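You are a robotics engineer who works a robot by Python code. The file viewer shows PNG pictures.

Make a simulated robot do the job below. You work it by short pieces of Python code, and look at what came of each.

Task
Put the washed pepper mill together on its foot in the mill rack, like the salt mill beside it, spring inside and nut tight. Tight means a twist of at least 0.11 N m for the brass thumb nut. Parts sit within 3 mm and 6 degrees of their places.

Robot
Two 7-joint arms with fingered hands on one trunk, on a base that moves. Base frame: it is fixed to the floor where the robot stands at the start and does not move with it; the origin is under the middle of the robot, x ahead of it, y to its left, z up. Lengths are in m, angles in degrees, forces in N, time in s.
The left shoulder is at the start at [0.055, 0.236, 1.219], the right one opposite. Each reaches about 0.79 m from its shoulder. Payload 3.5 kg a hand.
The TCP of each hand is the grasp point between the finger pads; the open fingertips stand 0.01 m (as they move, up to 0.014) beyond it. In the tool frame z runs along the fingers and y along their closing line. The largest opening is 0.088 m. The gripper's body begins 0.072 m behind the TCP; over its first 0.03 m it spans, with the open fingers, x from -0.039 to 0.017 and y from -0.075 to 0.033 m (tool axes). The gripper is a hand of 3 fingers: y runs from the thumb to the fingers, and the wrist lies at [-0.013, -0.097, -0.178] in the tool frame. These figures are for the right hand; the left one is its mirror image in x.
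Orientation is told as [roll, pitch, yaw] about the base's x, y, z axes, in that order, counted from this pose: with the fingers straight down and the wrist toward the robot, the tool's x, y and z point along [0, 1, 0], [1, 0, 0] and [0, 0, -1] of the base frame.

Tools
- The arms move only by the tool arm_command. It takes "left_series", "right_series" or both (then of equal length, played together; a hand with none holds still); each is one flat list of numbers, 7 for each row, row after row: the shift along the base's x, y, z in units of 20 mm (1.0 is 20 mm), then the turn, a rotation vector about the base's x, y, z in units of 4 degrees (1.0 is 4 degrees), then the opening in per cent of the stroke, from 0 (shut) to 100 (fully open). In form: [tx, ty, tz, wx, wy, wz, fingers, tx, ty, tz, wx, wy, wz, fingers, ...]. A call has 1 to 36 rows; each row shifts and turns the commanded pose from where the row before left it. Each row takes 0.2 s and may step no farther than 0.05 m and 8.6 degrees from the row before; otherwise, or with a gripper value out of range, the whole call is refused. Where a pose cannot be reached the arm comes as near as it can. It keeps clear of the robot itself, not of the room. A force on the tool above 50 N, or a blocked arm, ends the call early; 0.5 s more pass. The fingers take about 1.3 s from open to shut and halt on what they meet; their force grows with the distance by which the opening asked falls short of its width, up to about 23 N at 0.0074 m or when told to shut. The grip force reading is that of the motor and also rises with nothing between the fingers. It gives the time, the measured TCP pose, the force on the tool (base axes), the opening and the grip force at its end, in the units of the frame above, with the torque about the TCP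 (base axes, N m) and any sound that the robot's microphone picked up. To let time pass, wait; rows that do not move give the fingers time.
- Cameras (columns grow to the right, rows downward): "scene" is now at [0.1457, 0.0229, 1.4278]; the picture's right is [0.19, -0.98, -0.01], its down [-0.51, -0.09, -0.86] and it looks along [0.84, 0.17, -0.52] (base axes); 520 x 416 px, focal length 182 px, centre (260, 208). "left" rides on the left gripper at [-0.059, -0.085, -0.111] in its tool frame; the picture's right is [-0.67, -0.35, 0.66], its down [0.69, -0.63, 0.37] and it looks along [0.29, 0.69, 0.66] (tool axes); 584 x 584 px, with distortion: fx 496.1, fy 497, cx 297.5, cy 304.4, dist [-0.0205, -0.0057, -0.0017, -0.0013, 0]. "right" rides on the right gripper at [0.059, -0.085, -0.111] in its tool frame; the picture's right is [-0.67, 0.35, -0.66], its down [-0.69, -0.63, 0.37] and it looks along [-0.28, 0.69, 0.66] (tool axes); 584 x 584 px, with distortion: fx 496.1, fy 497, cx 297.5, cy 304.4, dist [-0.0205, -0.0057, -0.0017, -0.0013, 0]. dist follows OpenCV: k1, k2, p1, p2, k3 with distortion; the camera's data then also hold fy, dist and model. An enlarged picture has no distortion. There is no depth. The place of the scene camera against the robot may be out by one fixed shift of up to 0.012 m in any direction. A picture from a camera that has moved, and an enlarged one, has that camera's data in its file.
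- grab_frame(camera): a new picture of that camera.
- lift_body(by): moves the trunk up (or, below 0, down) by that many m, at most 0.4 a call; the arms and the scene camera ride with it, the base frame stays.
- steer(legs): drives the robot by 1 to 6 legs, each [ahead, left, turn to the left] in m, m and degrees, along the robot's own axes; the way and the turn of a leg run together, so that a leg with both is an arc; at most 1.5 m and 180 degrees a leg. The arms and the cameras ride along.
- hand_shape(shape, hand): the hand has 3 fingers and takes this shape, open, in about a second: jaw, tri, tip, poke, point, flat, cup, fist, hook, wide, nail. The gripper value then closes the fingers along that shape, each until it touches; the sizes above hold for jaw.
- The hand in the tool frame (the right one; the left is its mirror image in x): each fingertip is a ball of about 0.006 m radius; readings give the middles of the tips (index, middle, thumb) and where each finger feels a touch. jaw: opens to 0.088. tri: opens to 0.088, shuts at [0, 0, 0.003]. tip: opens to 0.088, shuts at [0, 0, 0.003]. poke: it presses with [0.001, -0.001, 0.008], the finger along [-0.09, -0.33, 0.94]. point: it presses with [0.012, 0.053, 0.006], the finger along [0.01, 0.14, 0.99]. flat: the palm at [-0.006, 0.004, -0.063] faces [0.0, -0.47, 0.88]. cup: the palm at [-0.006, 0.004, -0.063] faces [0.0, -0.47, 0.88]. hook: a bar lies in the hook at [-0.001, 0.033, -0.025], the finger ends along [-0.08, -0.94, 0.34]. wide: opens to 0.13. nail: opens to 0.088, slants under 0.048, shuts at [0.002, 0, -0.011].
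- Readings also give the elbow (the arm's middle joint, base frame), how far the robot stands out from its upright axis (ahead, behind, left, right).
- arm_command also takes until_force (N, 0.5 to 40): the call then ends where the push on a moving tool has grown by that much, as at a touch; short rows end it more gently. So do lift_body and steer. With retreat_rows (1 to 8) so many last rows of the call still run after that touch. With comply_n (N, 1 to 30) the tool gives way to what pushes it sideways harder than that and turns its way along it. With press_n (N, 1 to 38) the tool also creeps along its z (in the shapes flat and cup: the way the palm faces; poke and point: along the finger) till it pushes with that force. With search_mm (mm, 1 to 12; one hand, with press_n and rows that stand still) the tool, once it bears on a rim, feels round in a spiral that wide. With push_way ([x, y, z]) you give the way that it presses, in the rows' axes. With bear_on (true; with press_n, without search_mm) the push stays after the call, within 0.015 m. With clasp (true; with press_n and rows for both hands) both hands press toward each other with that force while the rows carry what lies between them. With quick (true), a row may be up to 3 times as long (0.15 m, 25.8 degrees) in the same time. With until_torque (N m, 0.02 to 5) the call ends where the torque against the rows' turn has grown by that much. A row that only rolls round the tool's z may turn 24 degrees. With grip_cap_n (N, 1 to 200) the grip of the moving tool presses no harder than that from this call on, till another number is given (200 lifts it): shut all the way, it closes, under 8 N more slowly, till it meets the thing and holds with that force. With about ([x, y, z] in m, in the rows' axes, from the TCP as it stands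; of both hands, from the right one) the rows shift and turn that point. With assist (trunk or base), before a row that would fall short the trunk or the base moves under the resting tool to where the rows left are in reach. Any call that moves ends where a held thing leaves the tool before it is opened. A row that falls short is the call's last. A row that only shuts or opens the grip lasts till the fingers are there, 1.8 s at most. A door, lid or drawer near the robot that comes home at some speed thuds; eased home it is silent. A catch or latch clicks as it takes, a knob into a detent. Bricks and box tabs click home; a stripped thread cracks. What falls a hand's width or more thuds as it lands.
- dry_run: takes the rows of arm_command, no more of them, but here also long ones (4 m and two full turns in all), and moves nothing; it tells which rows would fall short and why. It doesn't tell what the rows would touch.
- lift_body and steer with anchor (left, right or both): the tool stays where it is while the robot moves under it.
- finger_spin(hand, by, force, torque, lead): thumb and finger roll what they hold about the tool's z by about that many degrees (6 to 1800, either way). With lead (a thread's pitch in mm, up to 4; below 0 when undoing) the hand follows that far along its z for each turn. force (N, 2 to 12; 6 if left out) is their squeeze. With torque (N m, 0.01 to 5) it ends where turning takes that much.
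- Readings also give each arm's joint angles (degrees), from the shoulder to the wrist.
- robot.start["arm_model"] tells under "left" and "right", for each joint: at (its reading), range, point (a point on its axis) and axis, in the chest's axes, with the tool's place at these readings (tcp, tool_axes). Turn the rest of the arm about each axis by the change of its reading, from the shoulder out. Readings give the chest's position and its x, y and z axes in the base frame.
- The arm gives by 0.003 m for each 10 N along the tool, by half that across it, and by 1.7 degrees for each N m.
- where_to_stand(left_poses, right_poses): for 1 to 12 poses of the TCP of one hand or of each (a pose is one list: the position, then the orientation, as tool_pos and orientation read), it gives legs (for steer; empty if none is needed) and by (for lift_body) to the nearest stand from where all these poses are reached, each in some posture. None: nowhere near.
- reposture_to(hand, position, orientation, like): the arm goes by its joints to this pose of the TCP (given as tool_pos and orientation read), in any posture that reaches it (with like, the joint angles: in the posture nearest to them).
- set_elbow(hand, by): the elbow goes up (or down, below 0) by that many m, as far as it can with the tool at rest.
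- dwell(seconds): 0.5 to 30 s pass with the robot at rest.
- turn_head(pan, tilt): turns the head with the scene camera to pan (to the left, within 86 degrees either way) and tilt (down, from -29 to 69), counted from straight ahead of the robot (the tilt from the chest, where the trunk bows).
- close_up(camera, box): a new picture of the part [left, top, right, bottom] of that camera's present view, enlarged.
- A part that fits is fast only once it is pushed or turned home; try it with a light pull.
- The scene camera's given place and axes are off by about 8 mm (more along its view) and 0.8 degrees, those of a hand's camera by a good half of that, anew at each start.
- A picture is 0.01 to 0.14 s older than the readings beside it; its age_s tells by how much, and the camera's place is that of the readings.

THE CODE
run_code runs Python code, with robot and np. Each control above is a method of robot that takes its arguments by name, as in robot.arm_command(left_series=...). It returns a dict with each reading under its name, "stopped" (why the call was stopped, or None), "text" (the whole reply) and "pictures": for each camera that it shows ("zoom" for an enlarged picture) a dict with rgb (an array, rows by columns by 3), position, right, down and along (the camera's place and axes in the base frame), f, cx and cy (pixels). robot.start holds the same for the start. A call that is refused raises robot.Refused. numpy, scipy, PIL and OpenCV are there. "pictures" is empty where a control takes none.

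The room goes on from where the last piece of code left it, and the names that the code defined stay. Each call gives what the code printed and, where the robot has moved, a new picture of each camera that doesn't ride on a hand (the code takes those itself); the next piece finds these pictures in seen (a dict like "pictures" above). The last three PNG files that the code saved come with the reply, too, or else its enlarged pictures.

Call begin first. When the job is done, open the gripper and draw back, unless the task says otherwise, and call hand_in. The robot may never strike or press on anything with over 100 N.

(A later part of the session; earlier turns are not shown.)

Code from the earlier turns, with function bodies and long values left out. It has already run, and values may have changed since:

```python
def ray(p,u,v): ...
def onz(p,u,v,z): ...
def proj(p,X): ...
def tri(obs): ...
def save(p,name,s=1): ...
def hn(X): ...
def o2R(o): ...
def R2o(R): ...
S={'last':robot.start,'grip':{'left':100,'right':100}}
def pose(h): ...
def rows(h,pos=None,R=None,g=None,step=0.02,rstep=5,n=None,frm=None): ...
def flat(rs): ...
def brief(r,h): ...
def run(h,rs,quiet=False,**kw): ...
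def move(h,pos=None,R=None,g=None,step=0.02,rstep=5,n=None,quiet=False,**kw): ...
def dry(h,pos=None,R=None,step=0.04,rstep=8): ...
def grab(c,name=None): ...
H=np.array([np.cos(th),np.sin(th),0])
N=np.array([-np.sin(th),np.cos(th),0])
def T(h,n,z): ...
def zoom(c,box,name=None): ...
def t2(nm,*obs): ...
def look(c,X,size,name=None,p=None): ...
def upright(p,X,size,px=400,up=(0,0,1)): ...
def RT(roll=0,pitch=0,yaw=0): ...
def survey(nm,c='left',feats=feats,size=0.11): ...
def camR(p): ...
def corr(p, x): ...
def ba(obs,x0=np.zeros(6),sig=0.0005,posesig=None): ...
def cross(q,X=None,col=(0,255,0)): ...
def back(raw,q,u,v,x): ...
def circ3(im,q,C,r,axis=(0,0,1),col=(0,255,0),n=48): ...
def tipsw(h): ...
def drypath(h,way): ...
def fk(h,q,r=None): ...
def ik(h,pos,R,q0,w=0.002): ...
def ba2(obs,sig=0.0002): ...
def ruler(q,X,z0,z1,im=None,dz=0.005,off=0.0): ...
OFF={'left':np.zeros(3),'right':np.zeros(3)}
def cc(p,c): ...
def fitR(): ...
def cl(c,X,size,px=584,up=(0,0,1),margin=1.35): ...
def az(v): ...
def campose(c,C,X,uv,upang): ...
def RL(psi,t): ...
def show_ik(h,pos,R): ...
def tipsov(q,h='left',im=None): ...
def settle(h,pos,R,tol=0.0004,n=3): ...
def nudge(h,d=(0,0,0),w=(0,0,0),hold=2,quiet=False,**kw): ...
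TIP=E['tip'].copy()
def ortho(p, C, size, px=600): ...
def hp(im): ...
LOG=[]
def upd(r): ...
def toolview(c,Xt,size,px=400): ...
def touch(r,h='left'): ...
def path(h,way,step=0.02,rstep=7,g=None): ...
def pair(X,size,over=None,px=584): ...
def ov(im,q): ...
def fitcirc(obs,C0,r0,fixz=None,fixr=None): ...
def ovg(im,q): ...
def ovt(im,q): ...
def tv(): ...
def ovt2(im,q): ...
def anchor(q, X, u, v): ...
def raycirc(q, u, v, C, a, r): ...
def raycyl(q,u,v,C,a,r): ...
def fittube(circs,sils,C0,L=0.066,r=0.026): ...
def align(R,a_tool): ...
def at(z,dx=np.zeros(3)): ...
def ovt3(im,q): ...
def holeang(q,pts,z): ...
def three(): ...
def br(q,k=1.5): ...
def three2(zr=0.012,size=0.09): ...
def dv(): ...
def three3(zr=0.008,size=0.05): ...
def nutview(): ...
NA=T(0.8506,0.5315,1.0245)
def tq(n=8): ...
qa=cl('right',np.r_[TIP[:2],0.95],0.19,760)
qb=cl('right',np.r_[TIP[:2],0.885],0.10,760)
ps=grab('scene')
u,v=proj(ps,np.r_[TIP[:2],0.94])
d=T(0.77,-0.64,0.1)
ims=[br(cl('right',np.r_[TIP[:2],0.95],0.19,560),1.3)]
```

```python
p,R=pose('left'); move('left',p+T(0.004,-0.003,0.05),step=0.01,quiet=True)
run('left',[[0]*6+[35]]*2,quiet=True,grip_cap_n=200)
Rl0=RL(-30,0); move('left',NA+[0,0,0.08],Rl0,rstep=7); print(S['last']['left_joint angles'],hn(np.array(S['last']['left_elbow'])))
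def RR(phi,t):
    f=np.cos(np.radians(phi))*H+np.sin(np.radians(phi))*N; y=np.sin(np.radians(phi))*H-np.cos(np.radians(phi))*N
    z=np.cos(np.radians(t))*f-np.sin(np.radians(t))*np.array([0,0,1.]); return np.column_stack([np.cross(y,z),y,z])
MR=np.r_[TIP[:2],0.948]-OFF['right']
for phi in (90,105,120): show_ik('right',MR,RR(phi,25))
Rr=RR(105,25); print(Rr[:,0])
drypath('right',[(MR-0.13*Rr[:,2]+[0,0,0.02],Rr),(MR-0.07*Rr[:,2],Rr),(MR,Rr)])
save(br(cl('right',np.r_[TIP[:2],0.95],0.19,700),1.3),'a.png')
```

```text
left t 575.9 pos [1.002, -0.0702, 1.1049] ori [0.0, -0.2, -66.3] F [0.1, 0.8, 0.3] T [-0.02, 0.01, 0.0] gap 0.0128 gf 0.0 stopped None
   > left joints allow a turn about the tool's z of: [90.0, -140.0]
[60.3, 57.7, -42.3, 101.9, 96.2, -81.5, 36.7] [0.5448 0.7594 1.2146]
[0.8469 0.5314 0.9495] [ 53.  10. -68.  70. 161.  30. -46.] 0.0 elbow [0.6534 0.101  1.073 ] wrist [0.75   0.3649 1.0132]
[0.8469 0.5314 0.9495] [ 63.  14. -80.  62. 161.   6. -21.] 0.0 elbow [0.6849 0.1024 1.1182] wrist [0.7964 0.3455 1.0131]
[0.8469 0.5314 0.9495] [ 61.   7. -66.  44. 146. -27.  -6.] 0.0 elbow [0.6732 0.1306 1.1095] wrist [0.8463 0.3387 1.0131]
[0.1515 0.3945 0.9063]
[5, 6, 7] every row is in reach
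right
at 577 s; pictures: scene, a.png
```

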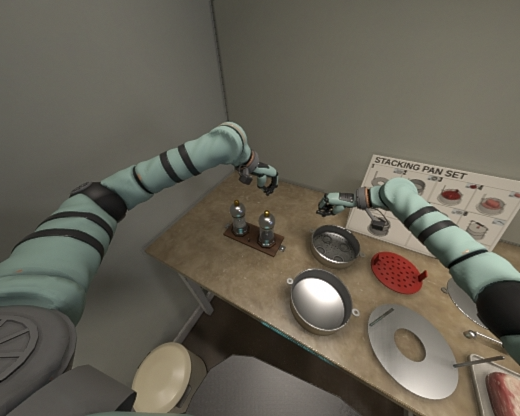

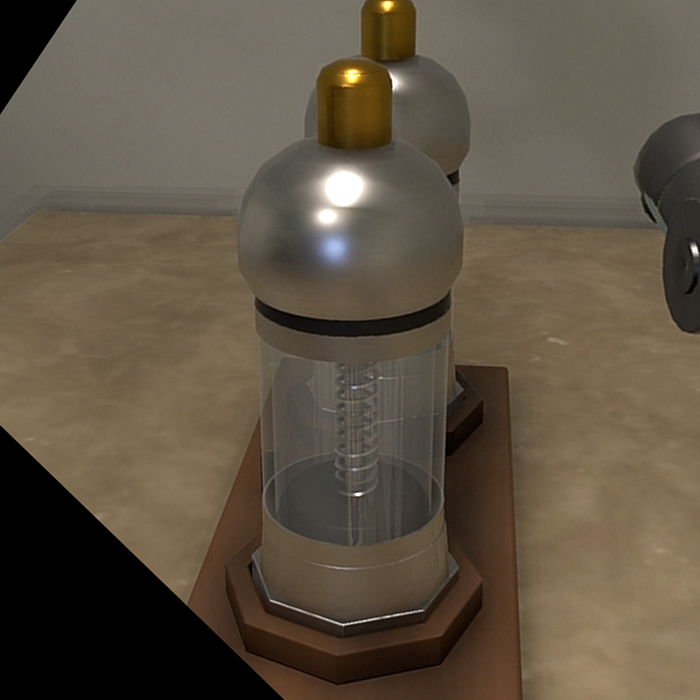

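```python
print(S['last']['left_fingertips'],S['last']['left_finger_gap'])
Rr=RR(120,25)
way=[(MR-0.125*Rr[:,2]+[0,0,0.02],Rr),(MR-0.075*Rr[:,2],Rr,0.012)]
drypath('right',[w[:2] for w in way]+[(MR,Rr)])
r=run('right',path('right',way[:1],rstep=6)); print(r['right_joint angles'],hn(np.array(r['right_elbow'])))
r=upd(robot.hand_shape(shape='jaw',hand='right')); S['grip']['right']=100
r=run('right',path('right',way[1:])); r=upd(robot.dwell(seconds=0.8)); print(r['right_joint angles'],hn(np.array(r['right_elbow'])),r['right_fingertips'])
def ovm(im,q):
    for z in (0.900,0.966): circ3(im,q,np.r_[TIP[:2],z],0.026,col=(255,0,0),n=70)
    for t in tipsw('right'): circ3(im,q,t+OFF['right'],0.006,t-q['position'],n=40)
qs,im=pair(np.r_[TIP[:2],0.95],0.2,ovm); save(im,'a.png')
```

```text
[[-0.0048, -0.0015, -0.0042], [0.008, -0.0027, -0.0067], [-0.0002, 0.0085, -0.0056]] 0.0128
[5, 6, 7] every row is in reach
right 
right t 582.4 pos [0.9854, -0.1814, 1.0209] ori [65.3, 0.1, -6.0] F [0.4, 0.2, -1.3] T [0.0, 0.03, 0.01] gap 0.0805 gf 0.0 stopped None
   > right joints allow a turn about the tool's z of: [80.0, -30.0]
[61.6, 25.3, -59.2, 59.3, 138.4, -37.2, 11.6] [0.6977 0.0382 1.1379]
right t 585.1 pos [0.9898, -0.1349, 0.9819] ori [64.7, 0.1, -6.3] F [0.1, 1.2, -0.7] T [0.0, 0.0, -0.01] gap 0.0806 gf 0.0 stopped None
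   > right joints allow a turn about the tool's z of: [80.0, -30.0]
[60.2, 18.5, -62.1, 55.5, 137.2, -31.3, 6.5] [0.6858 0.0692 1.1195] [[0.0066, 0.0493, 0.002], [-0.0089, 0.0501, 0.0032], [-0.0006, -0.0507, 0.0011]]
Traceback (most recent call last):
  File "code43", line 13, in pair
    qs=[cl('right',X,size,px),cl('left',X,size,px)]; ims=[]
        ~~^^^^^^^^^^^^^^^^^^^
  File "code22", line 23, in cl
    return upright(cc(look(c,X,size*margin),c),X,size,px,up)
                      ~~~~^^^^^^^^^^^^^^^^^
  File "code11", line 21, in look
    return zoom(c,[u-hx,v-hw,u+hx,v+hw],name)
  File "code10", line 3, in zoom
    p=robot.close_up(camera=c,box=[int(round(b)) for b in box])['pictures']['zoom']
      ~~~~~~~~~~~~~~^^^^^^^^^^^^^^^^^^^^^^^^^^^^^^^^^^^^^^^^^^^
Refused: -82 is not a number from 0 to 584
at 586 s; pictures: scene
```

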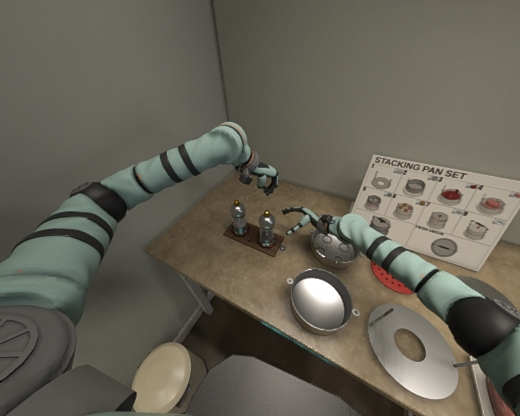

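```python
def look(c,X,size,name=None,p=None):
    p=grab(c) if p is None else p
    u,v=proj(p,X); d=(np.array(X)-p['position'])@p['along']; hw=size/d*p['f']/2
    hh,ww=p['rgb'].shape[:2]
    if hw>=hh/2-1: return p
    hx=hw*ww/hh; u=np.clip(u,hx,ww-hx); v=np.clip(v,hw,hh-hw)
    return zoom(c,[u-hx,v-hw,u+hx,v+hw],name)
print(upd(robot.dwell(seconds=0.5))['left_fingertips'])
r=run('left',[[0]*6+[100]]*4); r=upd(robot.dwell(seconds=1)); print(r['left_fingertips'],r['left_finger_gap'])
qs,im=pair(np.r_[TIP[:2],0.95],0.18,ovm); save(im,'a.png')
```

```text
[[-0.0048, -0.0015, -0.0042], [0.008, -0.0027, -0.0067], [-0.0002, 0.0085, -0.0056]]
left t 594.5 pos [1.002, -0.0703, 1.1048] ori [0.0, -0.2, -66.1] F [0.5, 0.0, -0.2] T [0.02, -0.02, -0.05] gap 0.0829 gf 0.0 stopped None
   > left joints allow a turn about the tool's z of: [90.0, -140.0]
[[-0.0081, 0.0491, 0.0022], [0.0073, 0.0502, 0.0037], [-0.0006, -0.0498, 0.0013]] 0.0829
at 596 s; pictures: scene, a.png
```

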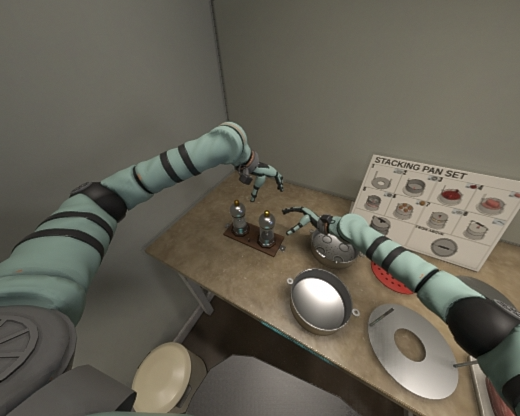

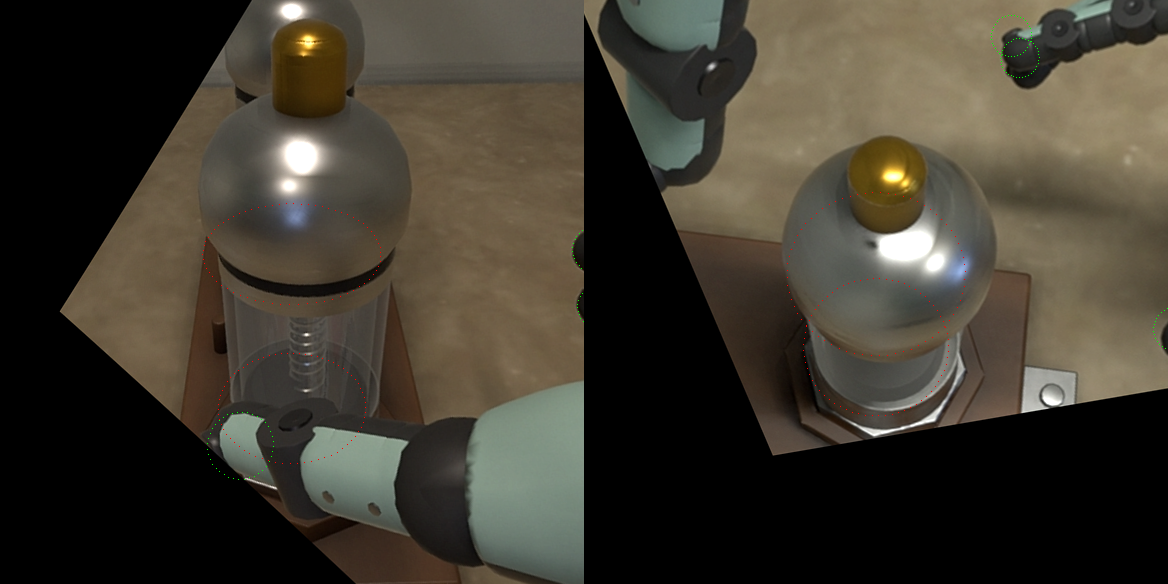

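```python
OFF['right']=np.zeros(3)
MR=T(0.8510,0.5320,0.948)
r=move('right',MR-0.035*Rr[:,2],Rr,step=0.008,until_force=3,quiet=True); print(r['stopped'])
r=move('right',MR,Rr,step=0.005,until_force=3); r=upd(robot.dwell(seconds=0.8)); print(hn(pose('right')[0]-MR)*1e3,r['right_joint angles'],hn(np.array(r['right_elbow'])))
def ovm(im,q):
    for z in (0.900,0.966): circ3(im,q,np.r_[MR[:2],z],0.026,col=(255,0,0),n=70)
    for t in tipsw('right'): circ3(im,q,t,0.006,t-q['position'],n=40)
qs,im=pair(np.r_[MR[:2],0.955],0.14,ovm); save(im,'a.png')
ps=grab('scene'); u,v=proj(ps,np.r_[TIP[:2],0.94]); save(br(zoom('scene',[u-35,v-34,u+55,v+38]),1.3),'b.png',2)
```

```text
None
right t 602.6 pos [1.0026, -0.069, 0.9467] ori [65.3, -0.2, -6.2] F [-0.4, -0.1, 0.5] T [-0.02, -0.03, 0.01] gap 0.0806 gf 0.1 stopped None
   > right joints allow a turn about the tool's z of: [70.0, -10.0]
[ 0.6776  1.4913 -1.2   ] [58.5, 5.2, -58.4, 43.1, 135.3, -30.4, -1.0] [0.6675 0.1361 1.0976]
at 605 s; pictures: scene, a.png, b.png
```

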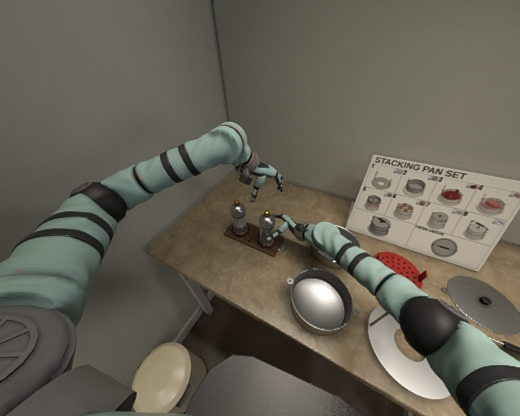

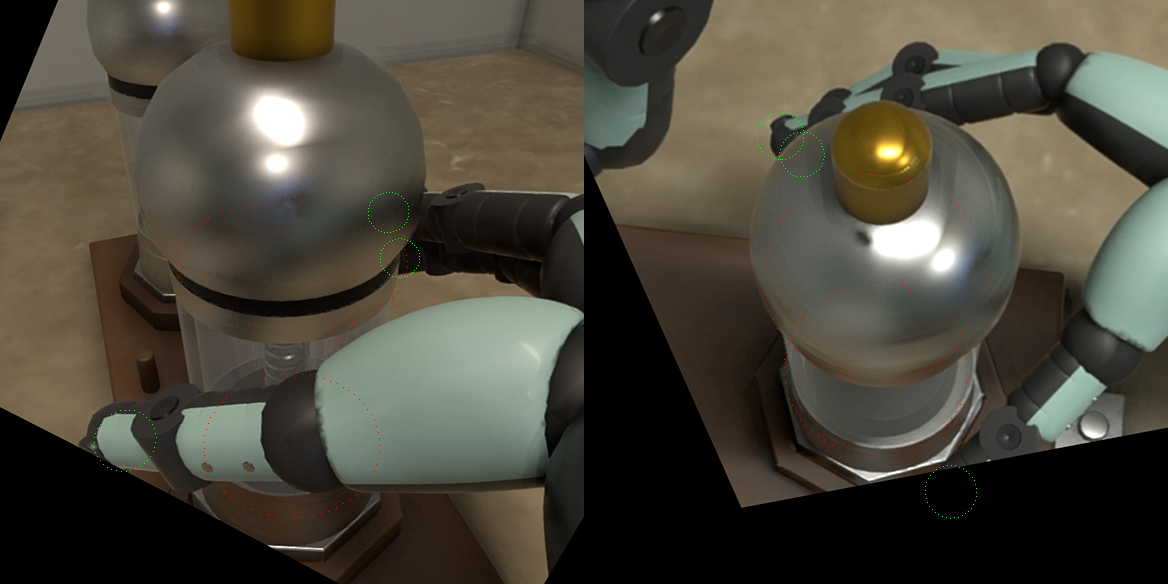

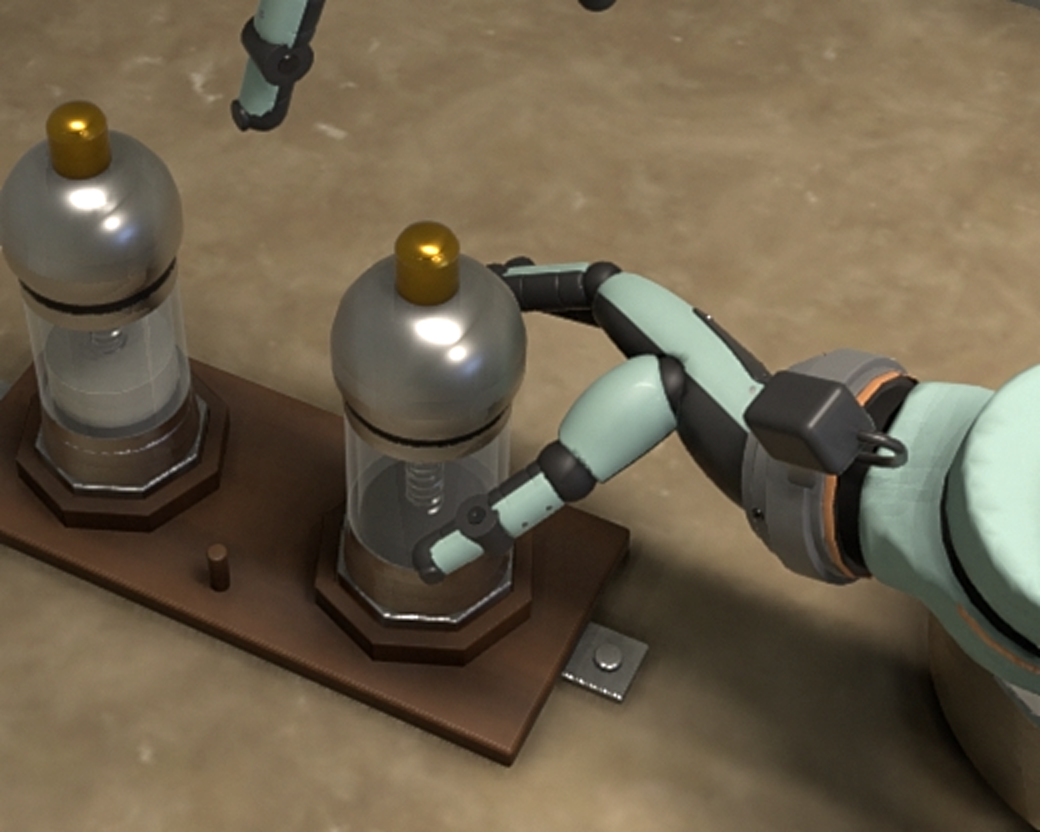

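```python
def sview(w=40,h=36):
    ps=grab('scene'); u,v=proj(ps,np.r_[TIP[:2],0.945]); return br(zoom('scene',[u-w,v-h,u+w,v+h-8]),1.3)
ims=[sview()]
nudge('right',-0.0008*Rr[:,1]+0.0005*Rr[:,2])
r=run('right',[[0]*6+[70]]*2,quiet=True); print(r['right_fingertips'])
r=run('right',[[0]*6+[0]]*3,grip_cap_n=7,quiet=True); r=upd(robot.dwell(seconds=1)); touch(r,'right')
r=run('right',[[0]*6+[0]]*3,grip_cap_n=11,quiet=True); r=upd(robot.dwell(seconds=1.5)); touch(r,'right'); print(r['right_mean force'],r['right_wrist_torque'])
ims.append(sview()); save(np.hstack(ims),'b.png',1.4)
qs,im=pair(np.r_[MR[:2],0.955],0.14,ovm); save(im,'a.png')
```

```text
asked [-0.9194 -0.0076 -0.2113] went [-1.5517 -0.7565 -1.    ] rot [0. 0. 0.] at [0.8501 0.5327 0.9458] None
[[0.0054, 0.0372, 0.0039], [-0.0088, 0.0369, 0.0029], [0.0, -0.0373, 0.0032]]
t 611.5 gap 0.0455 gf 6.6 ['right_touch: [[0.0047, 0.0239, 0.0033], [-0.0085, 0.0251, 0.0034], [-0.0007, -0.0265, 0.0006]]'] tips [[0.0055, 0.0265, 0.0033], [-0.0082, 0.0289, 0.0032], [-0.0003, -0.0312, 0.0018]]
t 613.7 gap 0.0442 gf 11.5 ['right_touch: [[0.0055, 0.0227, 0.0028], [-0.009, 0.0241, 0.0039], [-0.0003, -0.0276, 0.0007]]'] tips [[0.0045, 0.027, 0.0046], [-0.0092, 0.0276, 0.0029], [0.0002, -0.0302, 0.0032]]
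[1.54, 1.1, 0.04] [-0.01, 0.01, 0.0]
at 614 s; pictures: scene, b.png, a.png
```

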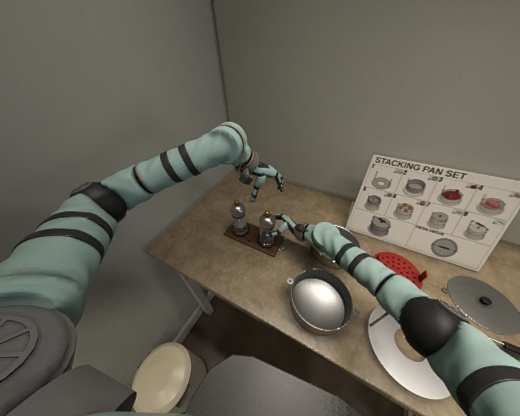

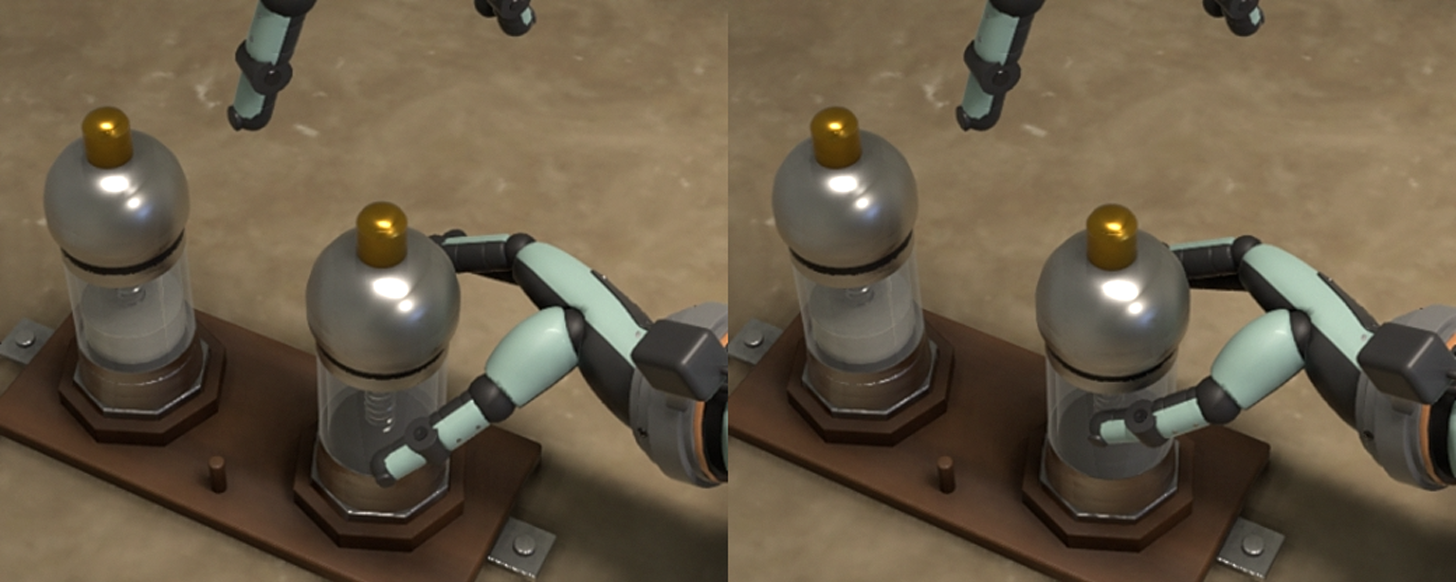

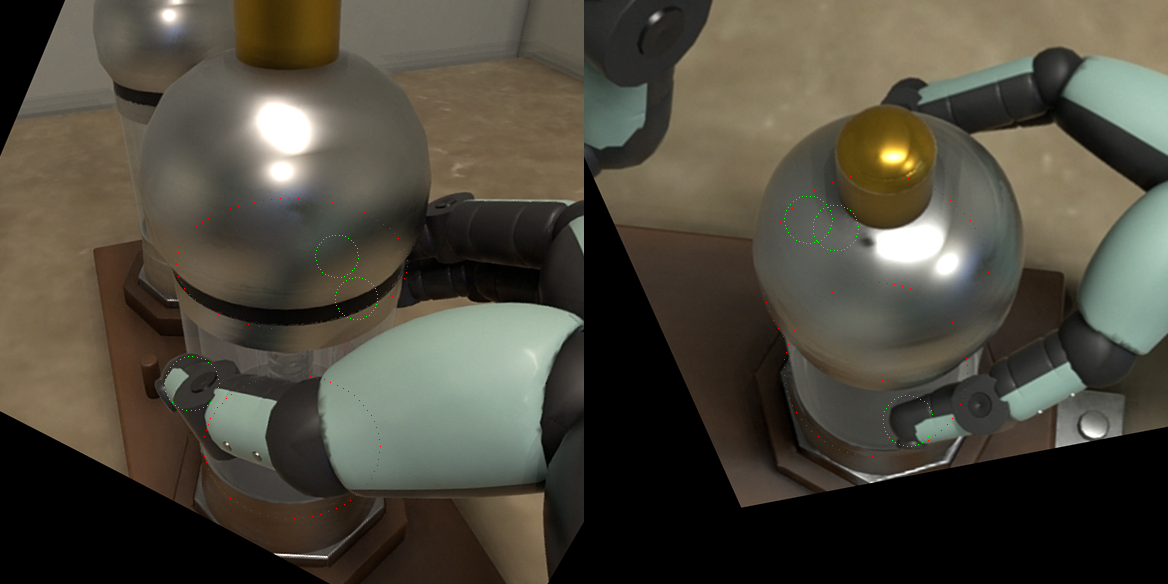

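```python
ql=qs[1]; Xf=onz(ql,302,228,1.0090); dv_=ql['along']*[1,1,0]; dv_/=np.linalg.norm(dv_); NA=np.r_[(Xf+0.009*dv_)[:2],1.0235]; print(hn(NA))
NA=(NA+T(0.8506,0.5305,1.0235))/2
run('left',[[0]*6+[36]]*2,quiet=True)
r=move('left',NA+[0,0,0.025],Rl0,step=0.01,until_force=3,quiet=True)
r=move('left',NA,Rl0,step=0.004,until_force=3); r=upd(robot.dwell(seconds=0.8)); print(hn(pose('left')[0]-NA)*1e3,r['left_fingertips'],hn(np.array(r['left_elbow'])))
def nv():
    p=pose('left')[0]; ql=cl('left',p-[0,0,0.003],0.06,600); qr=cl('right',np.r_[MR[:2],1.012],0.06,600)
    im=br(ql,1.3)
    for z in (-0.0145,0.0005): circ3(im,ql,p+[0,0,z],0.009,col=(255,0,0),n=60)
    tipsov(ql,im=im); save(np.hstack([im,br(qr,1.3)]),'a.png'); return ql,qr
qq=nv()
```

```text
[0.851  0.53   1.0235]
left t 619.9 pos [0.9995, -0.0717, 1.0226] ori [0.0, -0.2, -66.1] F [0.0, -0.2, 0.2] T [0.0, -0.02, -0.02] gap 0.0325 gf 0.0 stopped None
   > right_touch: [[0.0052, 0.0228, 0.0031], [-0.0083, 0.0239, 0.0033], [-0.0003, -0.0274, 0.0004]]
   > left joints allow a turn about the tool's z of: [120.0, -90.0]
[-0.0197 -0.6011 -0.7   ] [[-0.0076, 0.022, 0.0033], [0.0064, 0.0226, 0.003], [-0.0006, -0.0225, 0.0011]] [0.5388 0.7511 1.1682]
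at 621 s; pictures: scene, a.png
```

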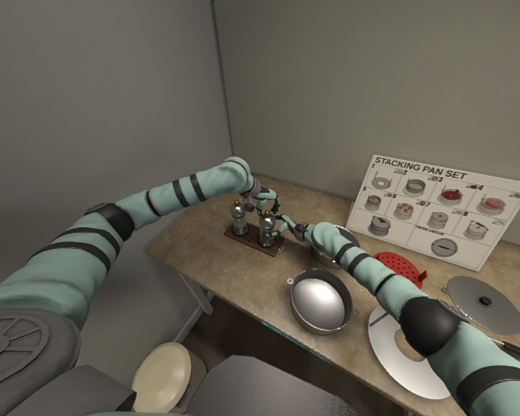

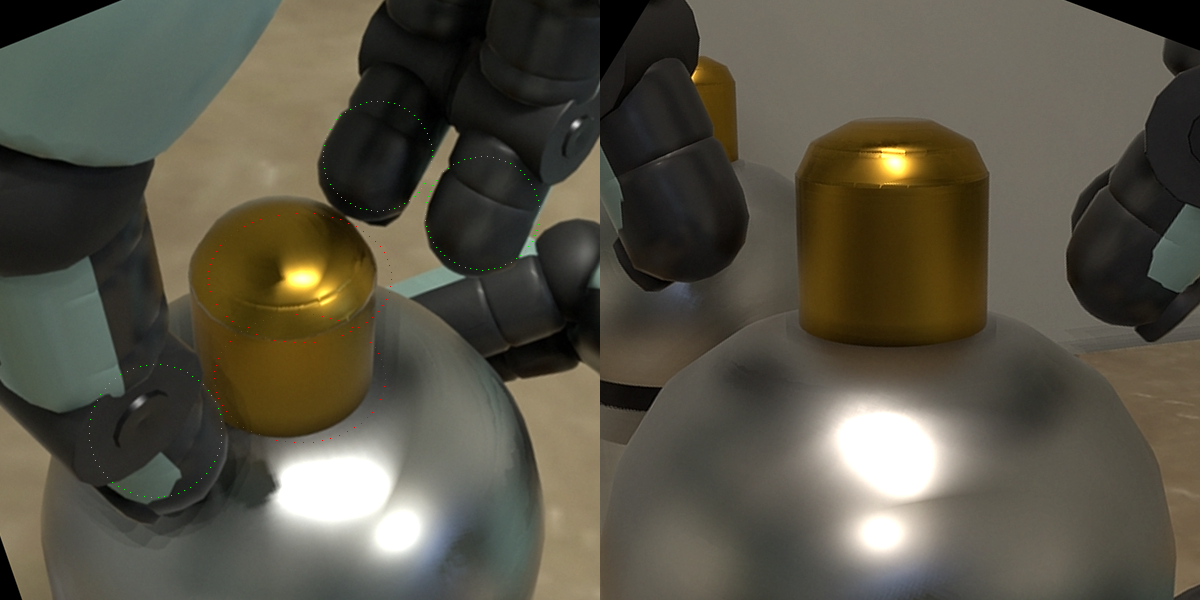

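```python
nudge('left',T(-0.001,0.0014,0))
t0=tq(8)
r=run('left',[[0]*6+[0]]*3,grip_cap_n=9,quiet=True); r=upd(robot.dwell(seconds=0.8)); touch(r); print(r['left_mean force'],r['right_mean force'])
qq=nv()
```

```text
asked [-1.   1.4  0. ] went [-1.4183  1.4417  1.2   ] rot [0. 0. 0.] at [0.8494 0.5311 1.024 ] None
Tz 0.005 +- 0.007 first/last half 0.015 -0.005 F [-0.   0.1 -0. ] yaw -66.1 gf 0.0
t 628.1 gap 0.0117 gf 6.3 ['left_touch: [[-0.0054, 0.0065, 0.0031], [0.0049, 0.0072, 0.0028], [-0.0001, -0.0084, 0.0021]]'] tips [[-0.0081, 0.0087, 0.0031], [0.0078, 0.0096, 0.0027], [0.0, -0.0141, 0.0018]]
[-0.22, -0.67, 0.11] [1.29, 1.53, -0.07]
at 628 s; pictures: scene, a.png
```

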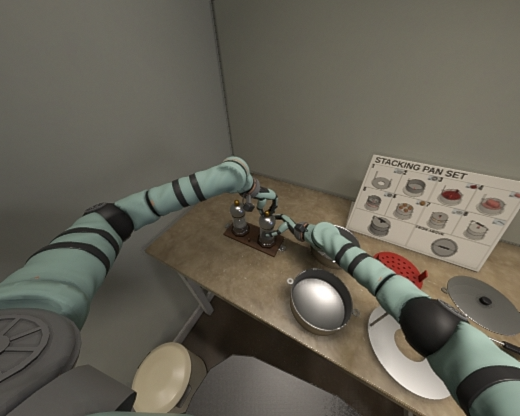

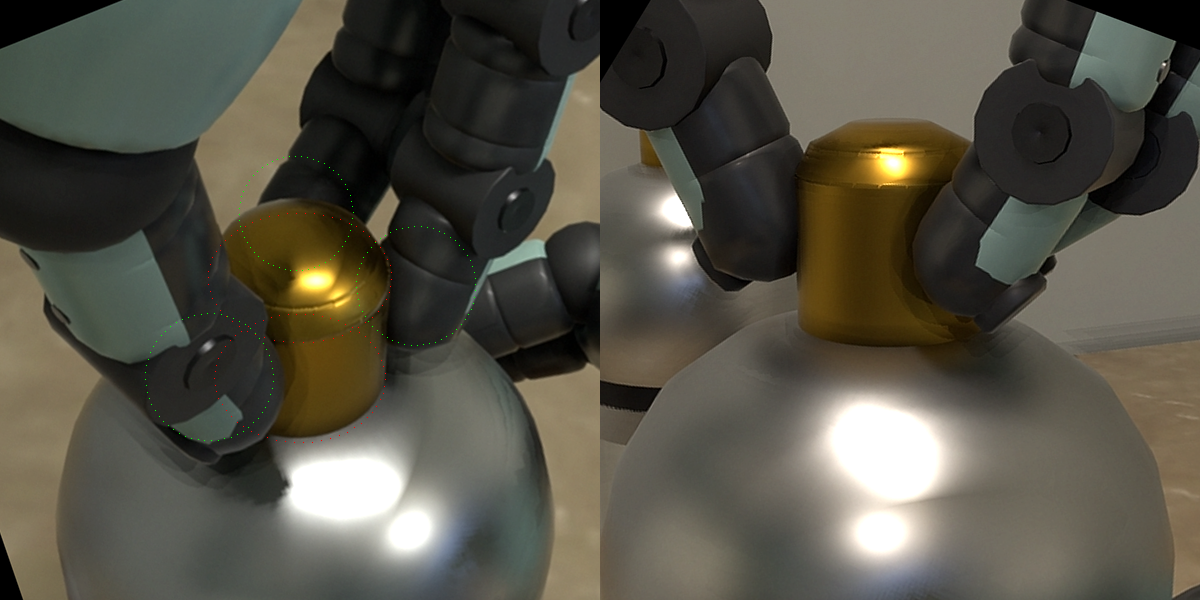

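```python
import re
def touches(r,h='left'):
    t=[l for l in r['text'].split('\n') if l.startswith(h+'_touch')]
    if not t: return None
    return eval(t[0].split(':',1)[1].replace('-,','None,').replace('-]','None]'))
def tighten(n,goal=0.15,stepdeg=4,ns=4):
    for i in range(n):
        r=run('left',[[0,0,0,0,0,-stepdeg/4,0]],quiet=True)
        if r['stopped']: print(r['stopped']); return
        t=tq(ns); r=S['last']; tc=touches(r); print('    ',tc,'R',r['right_mean force'],'RTz',r['right_wrist_torque'][2])
        if t>=goal: print('goal'); return
        if tc is None or None in tc or abs((tc[0][0]+tc[1][0])/2)>0.0035 or abs(tc[2][0])>0.004 or np.linalg.norm(r['left_mean force'][:2])>5: print('drift'); return
r=run('left',[[0]*6+[0]]*3,grip_cap_n=20,quiet=True); touch(r)
tighten(9)
qq=nv()
```

```text
t 628.9 gap 0.0108 gf 13.3 ['left_touch: [[-0.0045, 0.0073, 0.0035], [0.0038, 0.0075, 0.0057], [-0.0005, -0.0098, 0.0022]]'] tips [[-0.0081, 0.0087, 0.0031], [0.0065, 0.0102, 0.0032], [-0.0001, -0.0127, 0.0028]]
Tz 0.015 +- 0.016 first/last half 0.010 0.020 F [ 0.1 -0.7  0.2] yaw -69.6 gf 13.8
     [[-0.0049, 0.0064, 0.0044], [0.0049, 0.0085, 0.0051], [-0.0001, -0.0091, 0.002]] R [1.85, 1.63, -0.09] RTz -0.03
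Tz 0.118 +- 0.013 first/last half 0.130 0.105 F [ 0.6 -0.4 -0.2] yaw -73.7 gf 20.0
     [[-0.0064, 0.0066, 0.0032], [0.0053, 0.0084, 0.0084], [-0.0008, -0.0092, 0.0021]] R [0.84, 1.16, 0.91] RTz -0.07
Tz 0.130 +- 0.017 first/last half 0.150 0.110 F [ 1.8 -0.7 -0.1] yaw -77.4 gf 20.2
     [[-0.0041, 0.0074, 0.0031], [0.0032, 0.0078, 0.008], [-0.001, -0.0088, 0.0015]] R [0.04, 1.44, 0.58] RTz -0.06
Tz 0.163 +- 0.009 first/last half 0.165 0.160 F [ 0.5 -0.9  0.1] yaw -81.6 gf 19.7
     [[-0.0083, 0.0049, 0.0014], [0.0056, 0.0089, 0.0056], [0.0026, -0.008, 0.0015]] R [1.98, 1.54, 0.8] RTz -0.11
goal
at 640 s; pictures: scene, a.png
```

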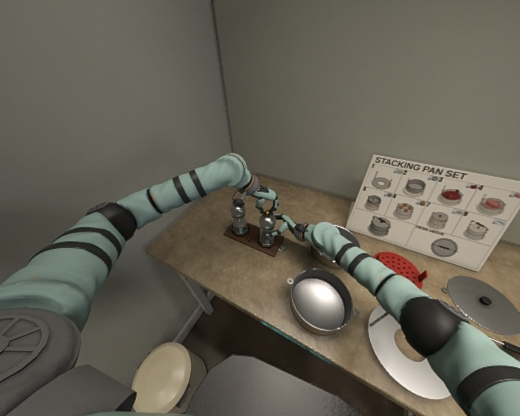

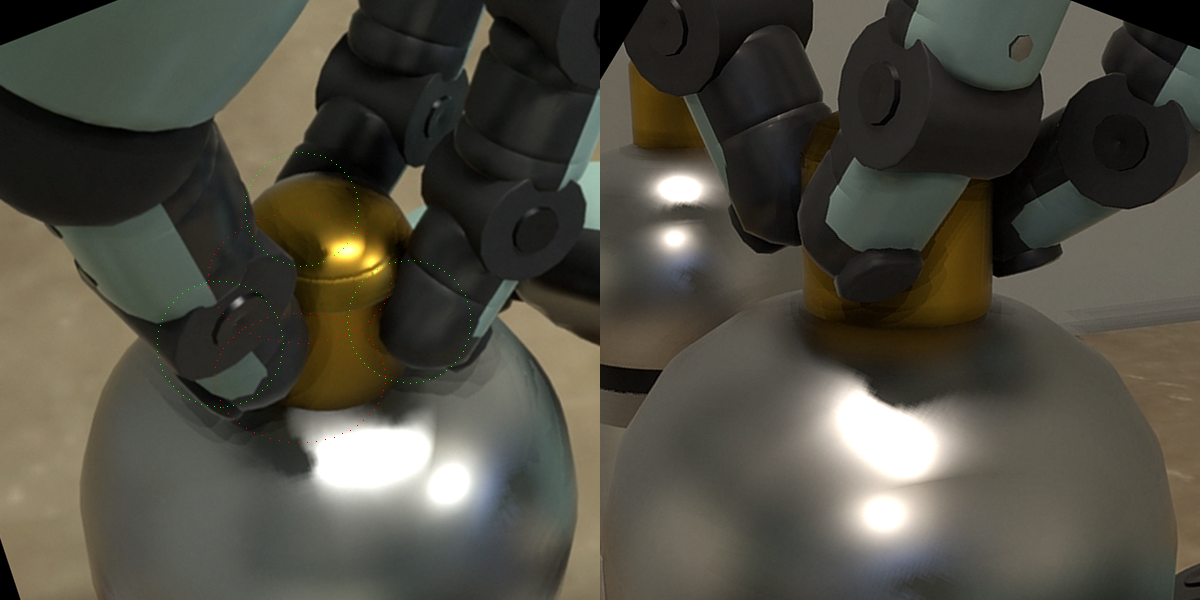

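```python
print(upd(robot.dwell(seconds=0.5))['left_wrist_torque']); touch(S['last'])
r=run('left',[[0]*6+[45]]*2); touch(r); touch(r,'right')
t=tq(6); print(S['last']['right_mean force'],S['last']['right_wrist_torque'],hn(pose('right')[0]))
save(sview(),'b.png',2); qq=nv()
print([l for t in LOG[-60:] for l in t.split('\n') if l.startswith('heard')])
```

```text
[-0.02, -0.11, 0.19]
t 640.5 gap 0.0081 gf 20.5 ['left_touch: [[-0.0066, 0.0051, 0.0031], [0.0073, 0.0097, 0.0064], [0.003, -0.0071, 0.0015]]'] tips [[-0.0086, 0.0052, 0.0041], [0.0094, 0.0114, 0.0028], [0.0021, -0.0099, 0.0005]]
left t 642.1 pos [0.9998, -0.0691, 1.0232] ori [0.1, 0.0, -81.8] F [0.5, 0.4, 0.5] T [-0.01, -0.03, -0.03] gap 0.0386 gf 0.1 stopped None
   > right_touch: [[0.005, 0.0232, 0.0026], [-0.0097, 0.024, 0.0028], [-0.0006, -0.0275, -0.0004]]
   > left joints allow a turn about the tool's z of: [100.0, -110.0]
t 642.1 gap 0.0386 gf 0.1 [] tips [[-0.0075, 0.0259, 0.0032], [0.0081, 0.0262, 0.004], [0.0004, -0.0271, 0.0021]]
t 642.1 gap 0.0436 gf 10.9 ['right_touch: [[0.005, 0.0232, 0.0026], [-0.0097, 0.024, 0.0028], [-0.0006, -0.0275, -0.0004]]'] tips [[0.0048, 0.028, 0.0036], [-0.0088, 0.0274, 0.0036], [0.0001, -0.0293, 0.0022]]
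Tz 0.003 +- 0.011 first/last half 0.017 -0.010 F [0.1 0.1 0.1] yaw -81.8 gf 0.0
[2.05, 1.64, 0.32] [-0.02, -0.05, -0.01] [0.8499 0.5328 0.9469]
[]
at 645 s; pictures: scene, b.png, a.png
```

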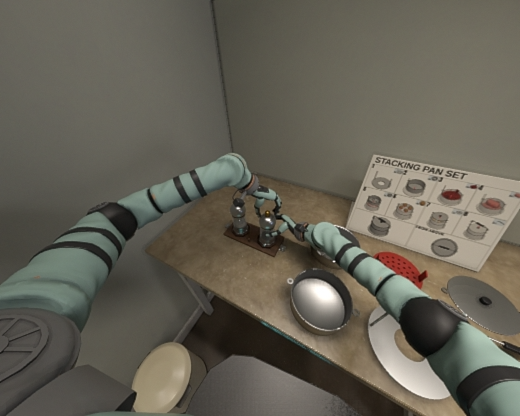

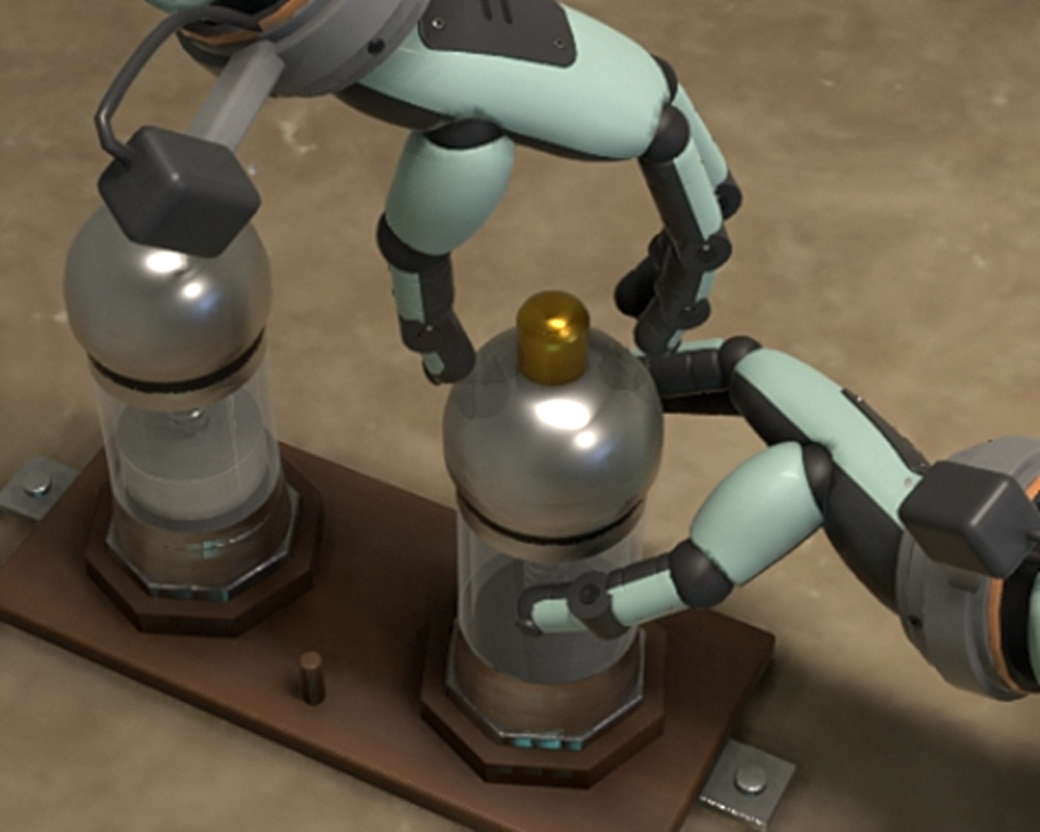

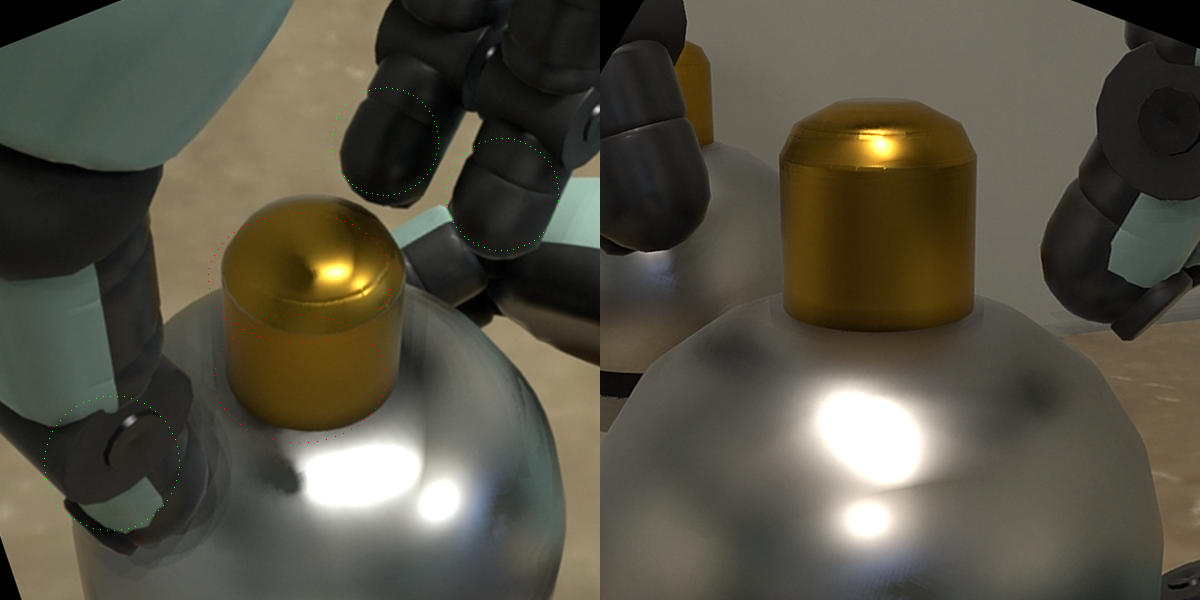

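```python
p,R=pose('left'); r=move('left',p+[0,0,0.09],step=0.012,until_force=5,quiet=True); print(r['stopped'])
r=run('right',[[0]*6+[62]]*2+[[0]*6+[100]]*3,quiet=True); print(r['right_fingertips'])
p,R=pose('right'); r=move('right',p-0.09*R[:,2],step=0.01,until_force=5,quiet=True); print(r['stopped'])
r=move('right',p-0.125*R[:,2]+[0,0,0.04],step=0.015,quiet=True)
upd(robot.hand_shape(shape='fist',hand='right'))
r=move('left',T(0.76,0.62,1.17),RL(0,0),quiet=True); print(hn(np.array(r['left_elbow'])))
RV2=campose('right',T(0.66,0.37,1.06),T(0.851,0.59,0.95),(190,215),50); print(hn(RV2[0])); show_ik('right',*RV2)
drypath('right',[RV2])
save(sview(),'b.png',2)
```

```text
None
[[0.0062, 0.0492, 0.0028], [-0.0105, 0.0503, 0.004], [-0.0003, -0.0503, 0.0011]]
None
[0.4456 0.8164 1.3038]
[0.7832 0.4259 1.0011]
[0.7832 0.4259 1.0011] [ 37.  17. -48. 110.  31. -70.  46.] 0.0 elbow [0.6126 0.0357 1.03  ] wrist [0.6863 0.2969 1.1243]
[4] every row is in reach
right
at 666 s; pictures: scene, b.png
```

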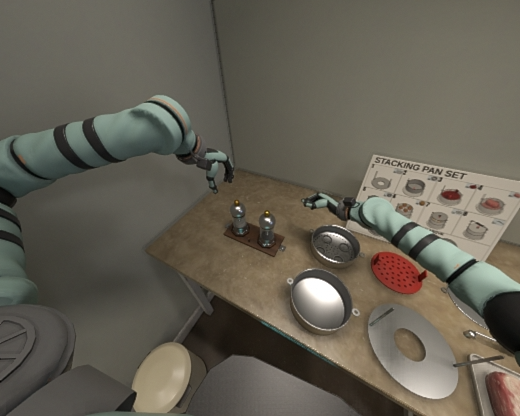

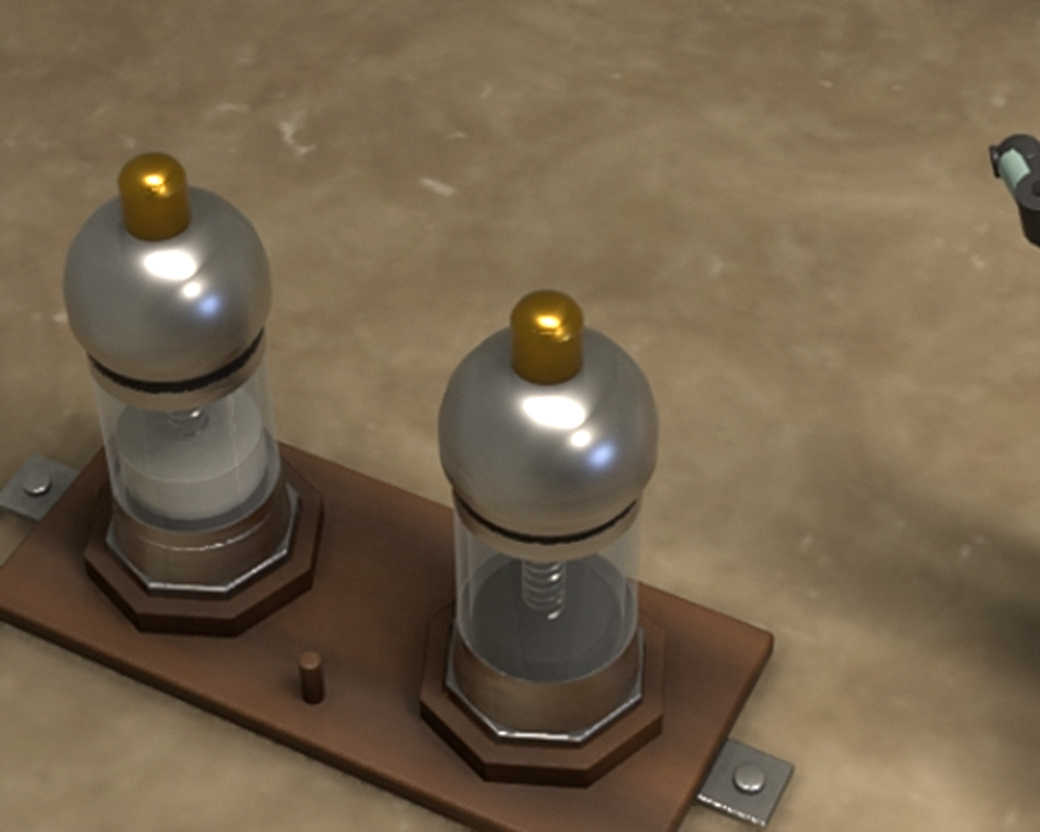

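```python
upd(robot.hand_shape(shape='fist',hand='left'))
LV=campose('left',T(0.60,0.59,1.13),T(0.851,0.592,0.95),(385,205),-50); print(hn(LV[0])); show_ik('left',*LV)
r=drypath('left',[LV])
if 'every row' in r['text'] and LV[0][2]>1.04:
    move('left',*LV,quiet=True); upd(robot.dwell(seconds=1)); print(hn(np.array(S['last']['left_elbow'])))
qa=cl('left',T(0.851,0.592,0.95),0.22,900); im=br(qa,1.3); ruler(qa,T(0.851,0.592,0),0.87,1.04,im=im); save(im,'a.png')
qb=cl('right',T(0.851,0.532,0.95),0.19,700); save(br(qb,1.3),'b.png')
```

```text
[0.7003 0.6515 1.0377]
[0.7003 0.6515 1.0377] [ 32.  97. -46. 136.  54. -52.  77.] 0.0 elbow [0.3681 0.8299 1.2972] wrist [0.5825 0.6637 1.2025]
[2] every row is in reach
left
at 667 s; pictures: scene, a.png, b.png
```

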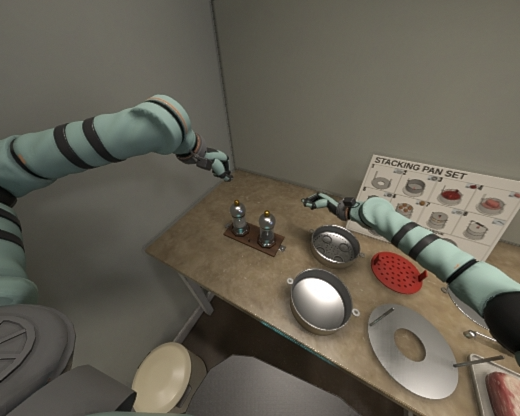

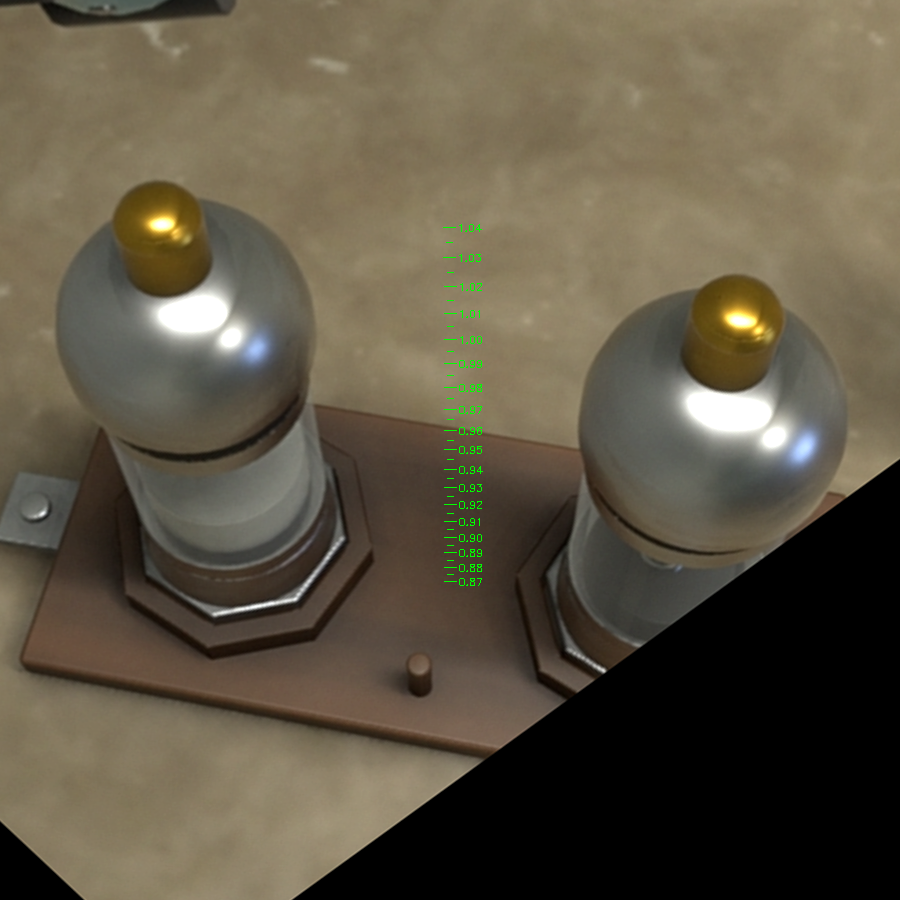

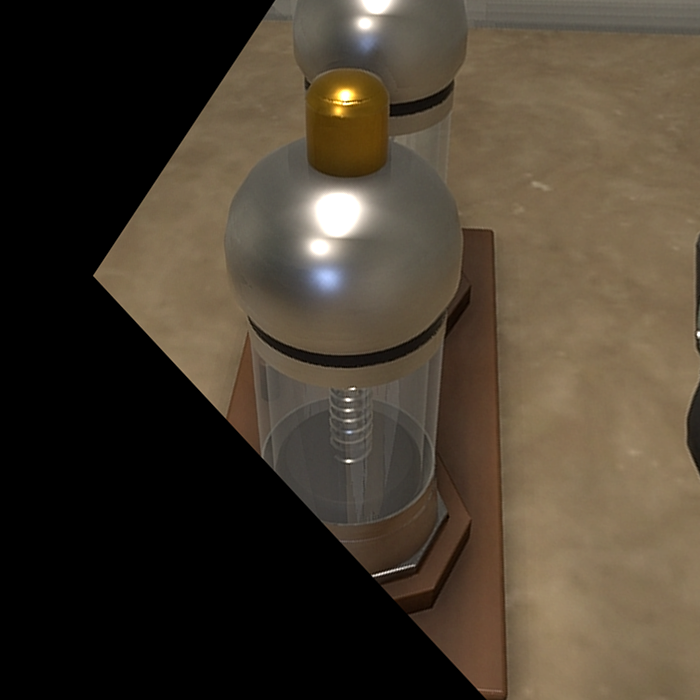

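```python
move('left',LV[0]+[0,0,0.005],LV[1],quiet=True); upd(robot.dwell(seconds=1)); print(hn(np.array(S['last']['left_elbow'])))
qa=cl('left',T(0.851,0.592,0.95),0.22,900); im=br(qa,1.3)
for c in (T(0.851,0.5325,0),T(0.851,0.6515,0)):
    for z,rr in ((0.900,0.026),(0.966,0.026),(1.009,0.009)): circ3(im,qa,c+[0,0,z],rr,col=(255,0,0),n=50)
save(im,'a.png')
move('left',T(0.70,0.62,1.15),RL(0,0),quiet=True)
p,R=pose('right'); move('right',p+T(-0.03,-0.05,0.09),quiet=True)
for h in ('left','right'): r=upd(robot.hand_shape(shape='jaw',hand=h))
r=upd(robot.dwell(seconds=2)); print(hn(pose('left')[0]),hn(pose('right')[0]),r['left_finger_gap'],r['right_finger_gap'])
print([l for t in LOG for l in t.split('\n') if l.startswith('heard')])
save(br(zoom('scene',[200,150,520,406]),1.2),'b.png',2)
```

```text
[0.3668 0.8304 1.2981]
[0.6999 0.6205 1.1497] [0.877  0.3831 1.1272] 0.0878 0.0826
[]
at 678 s; pictures: scene, a.png, b.png
```

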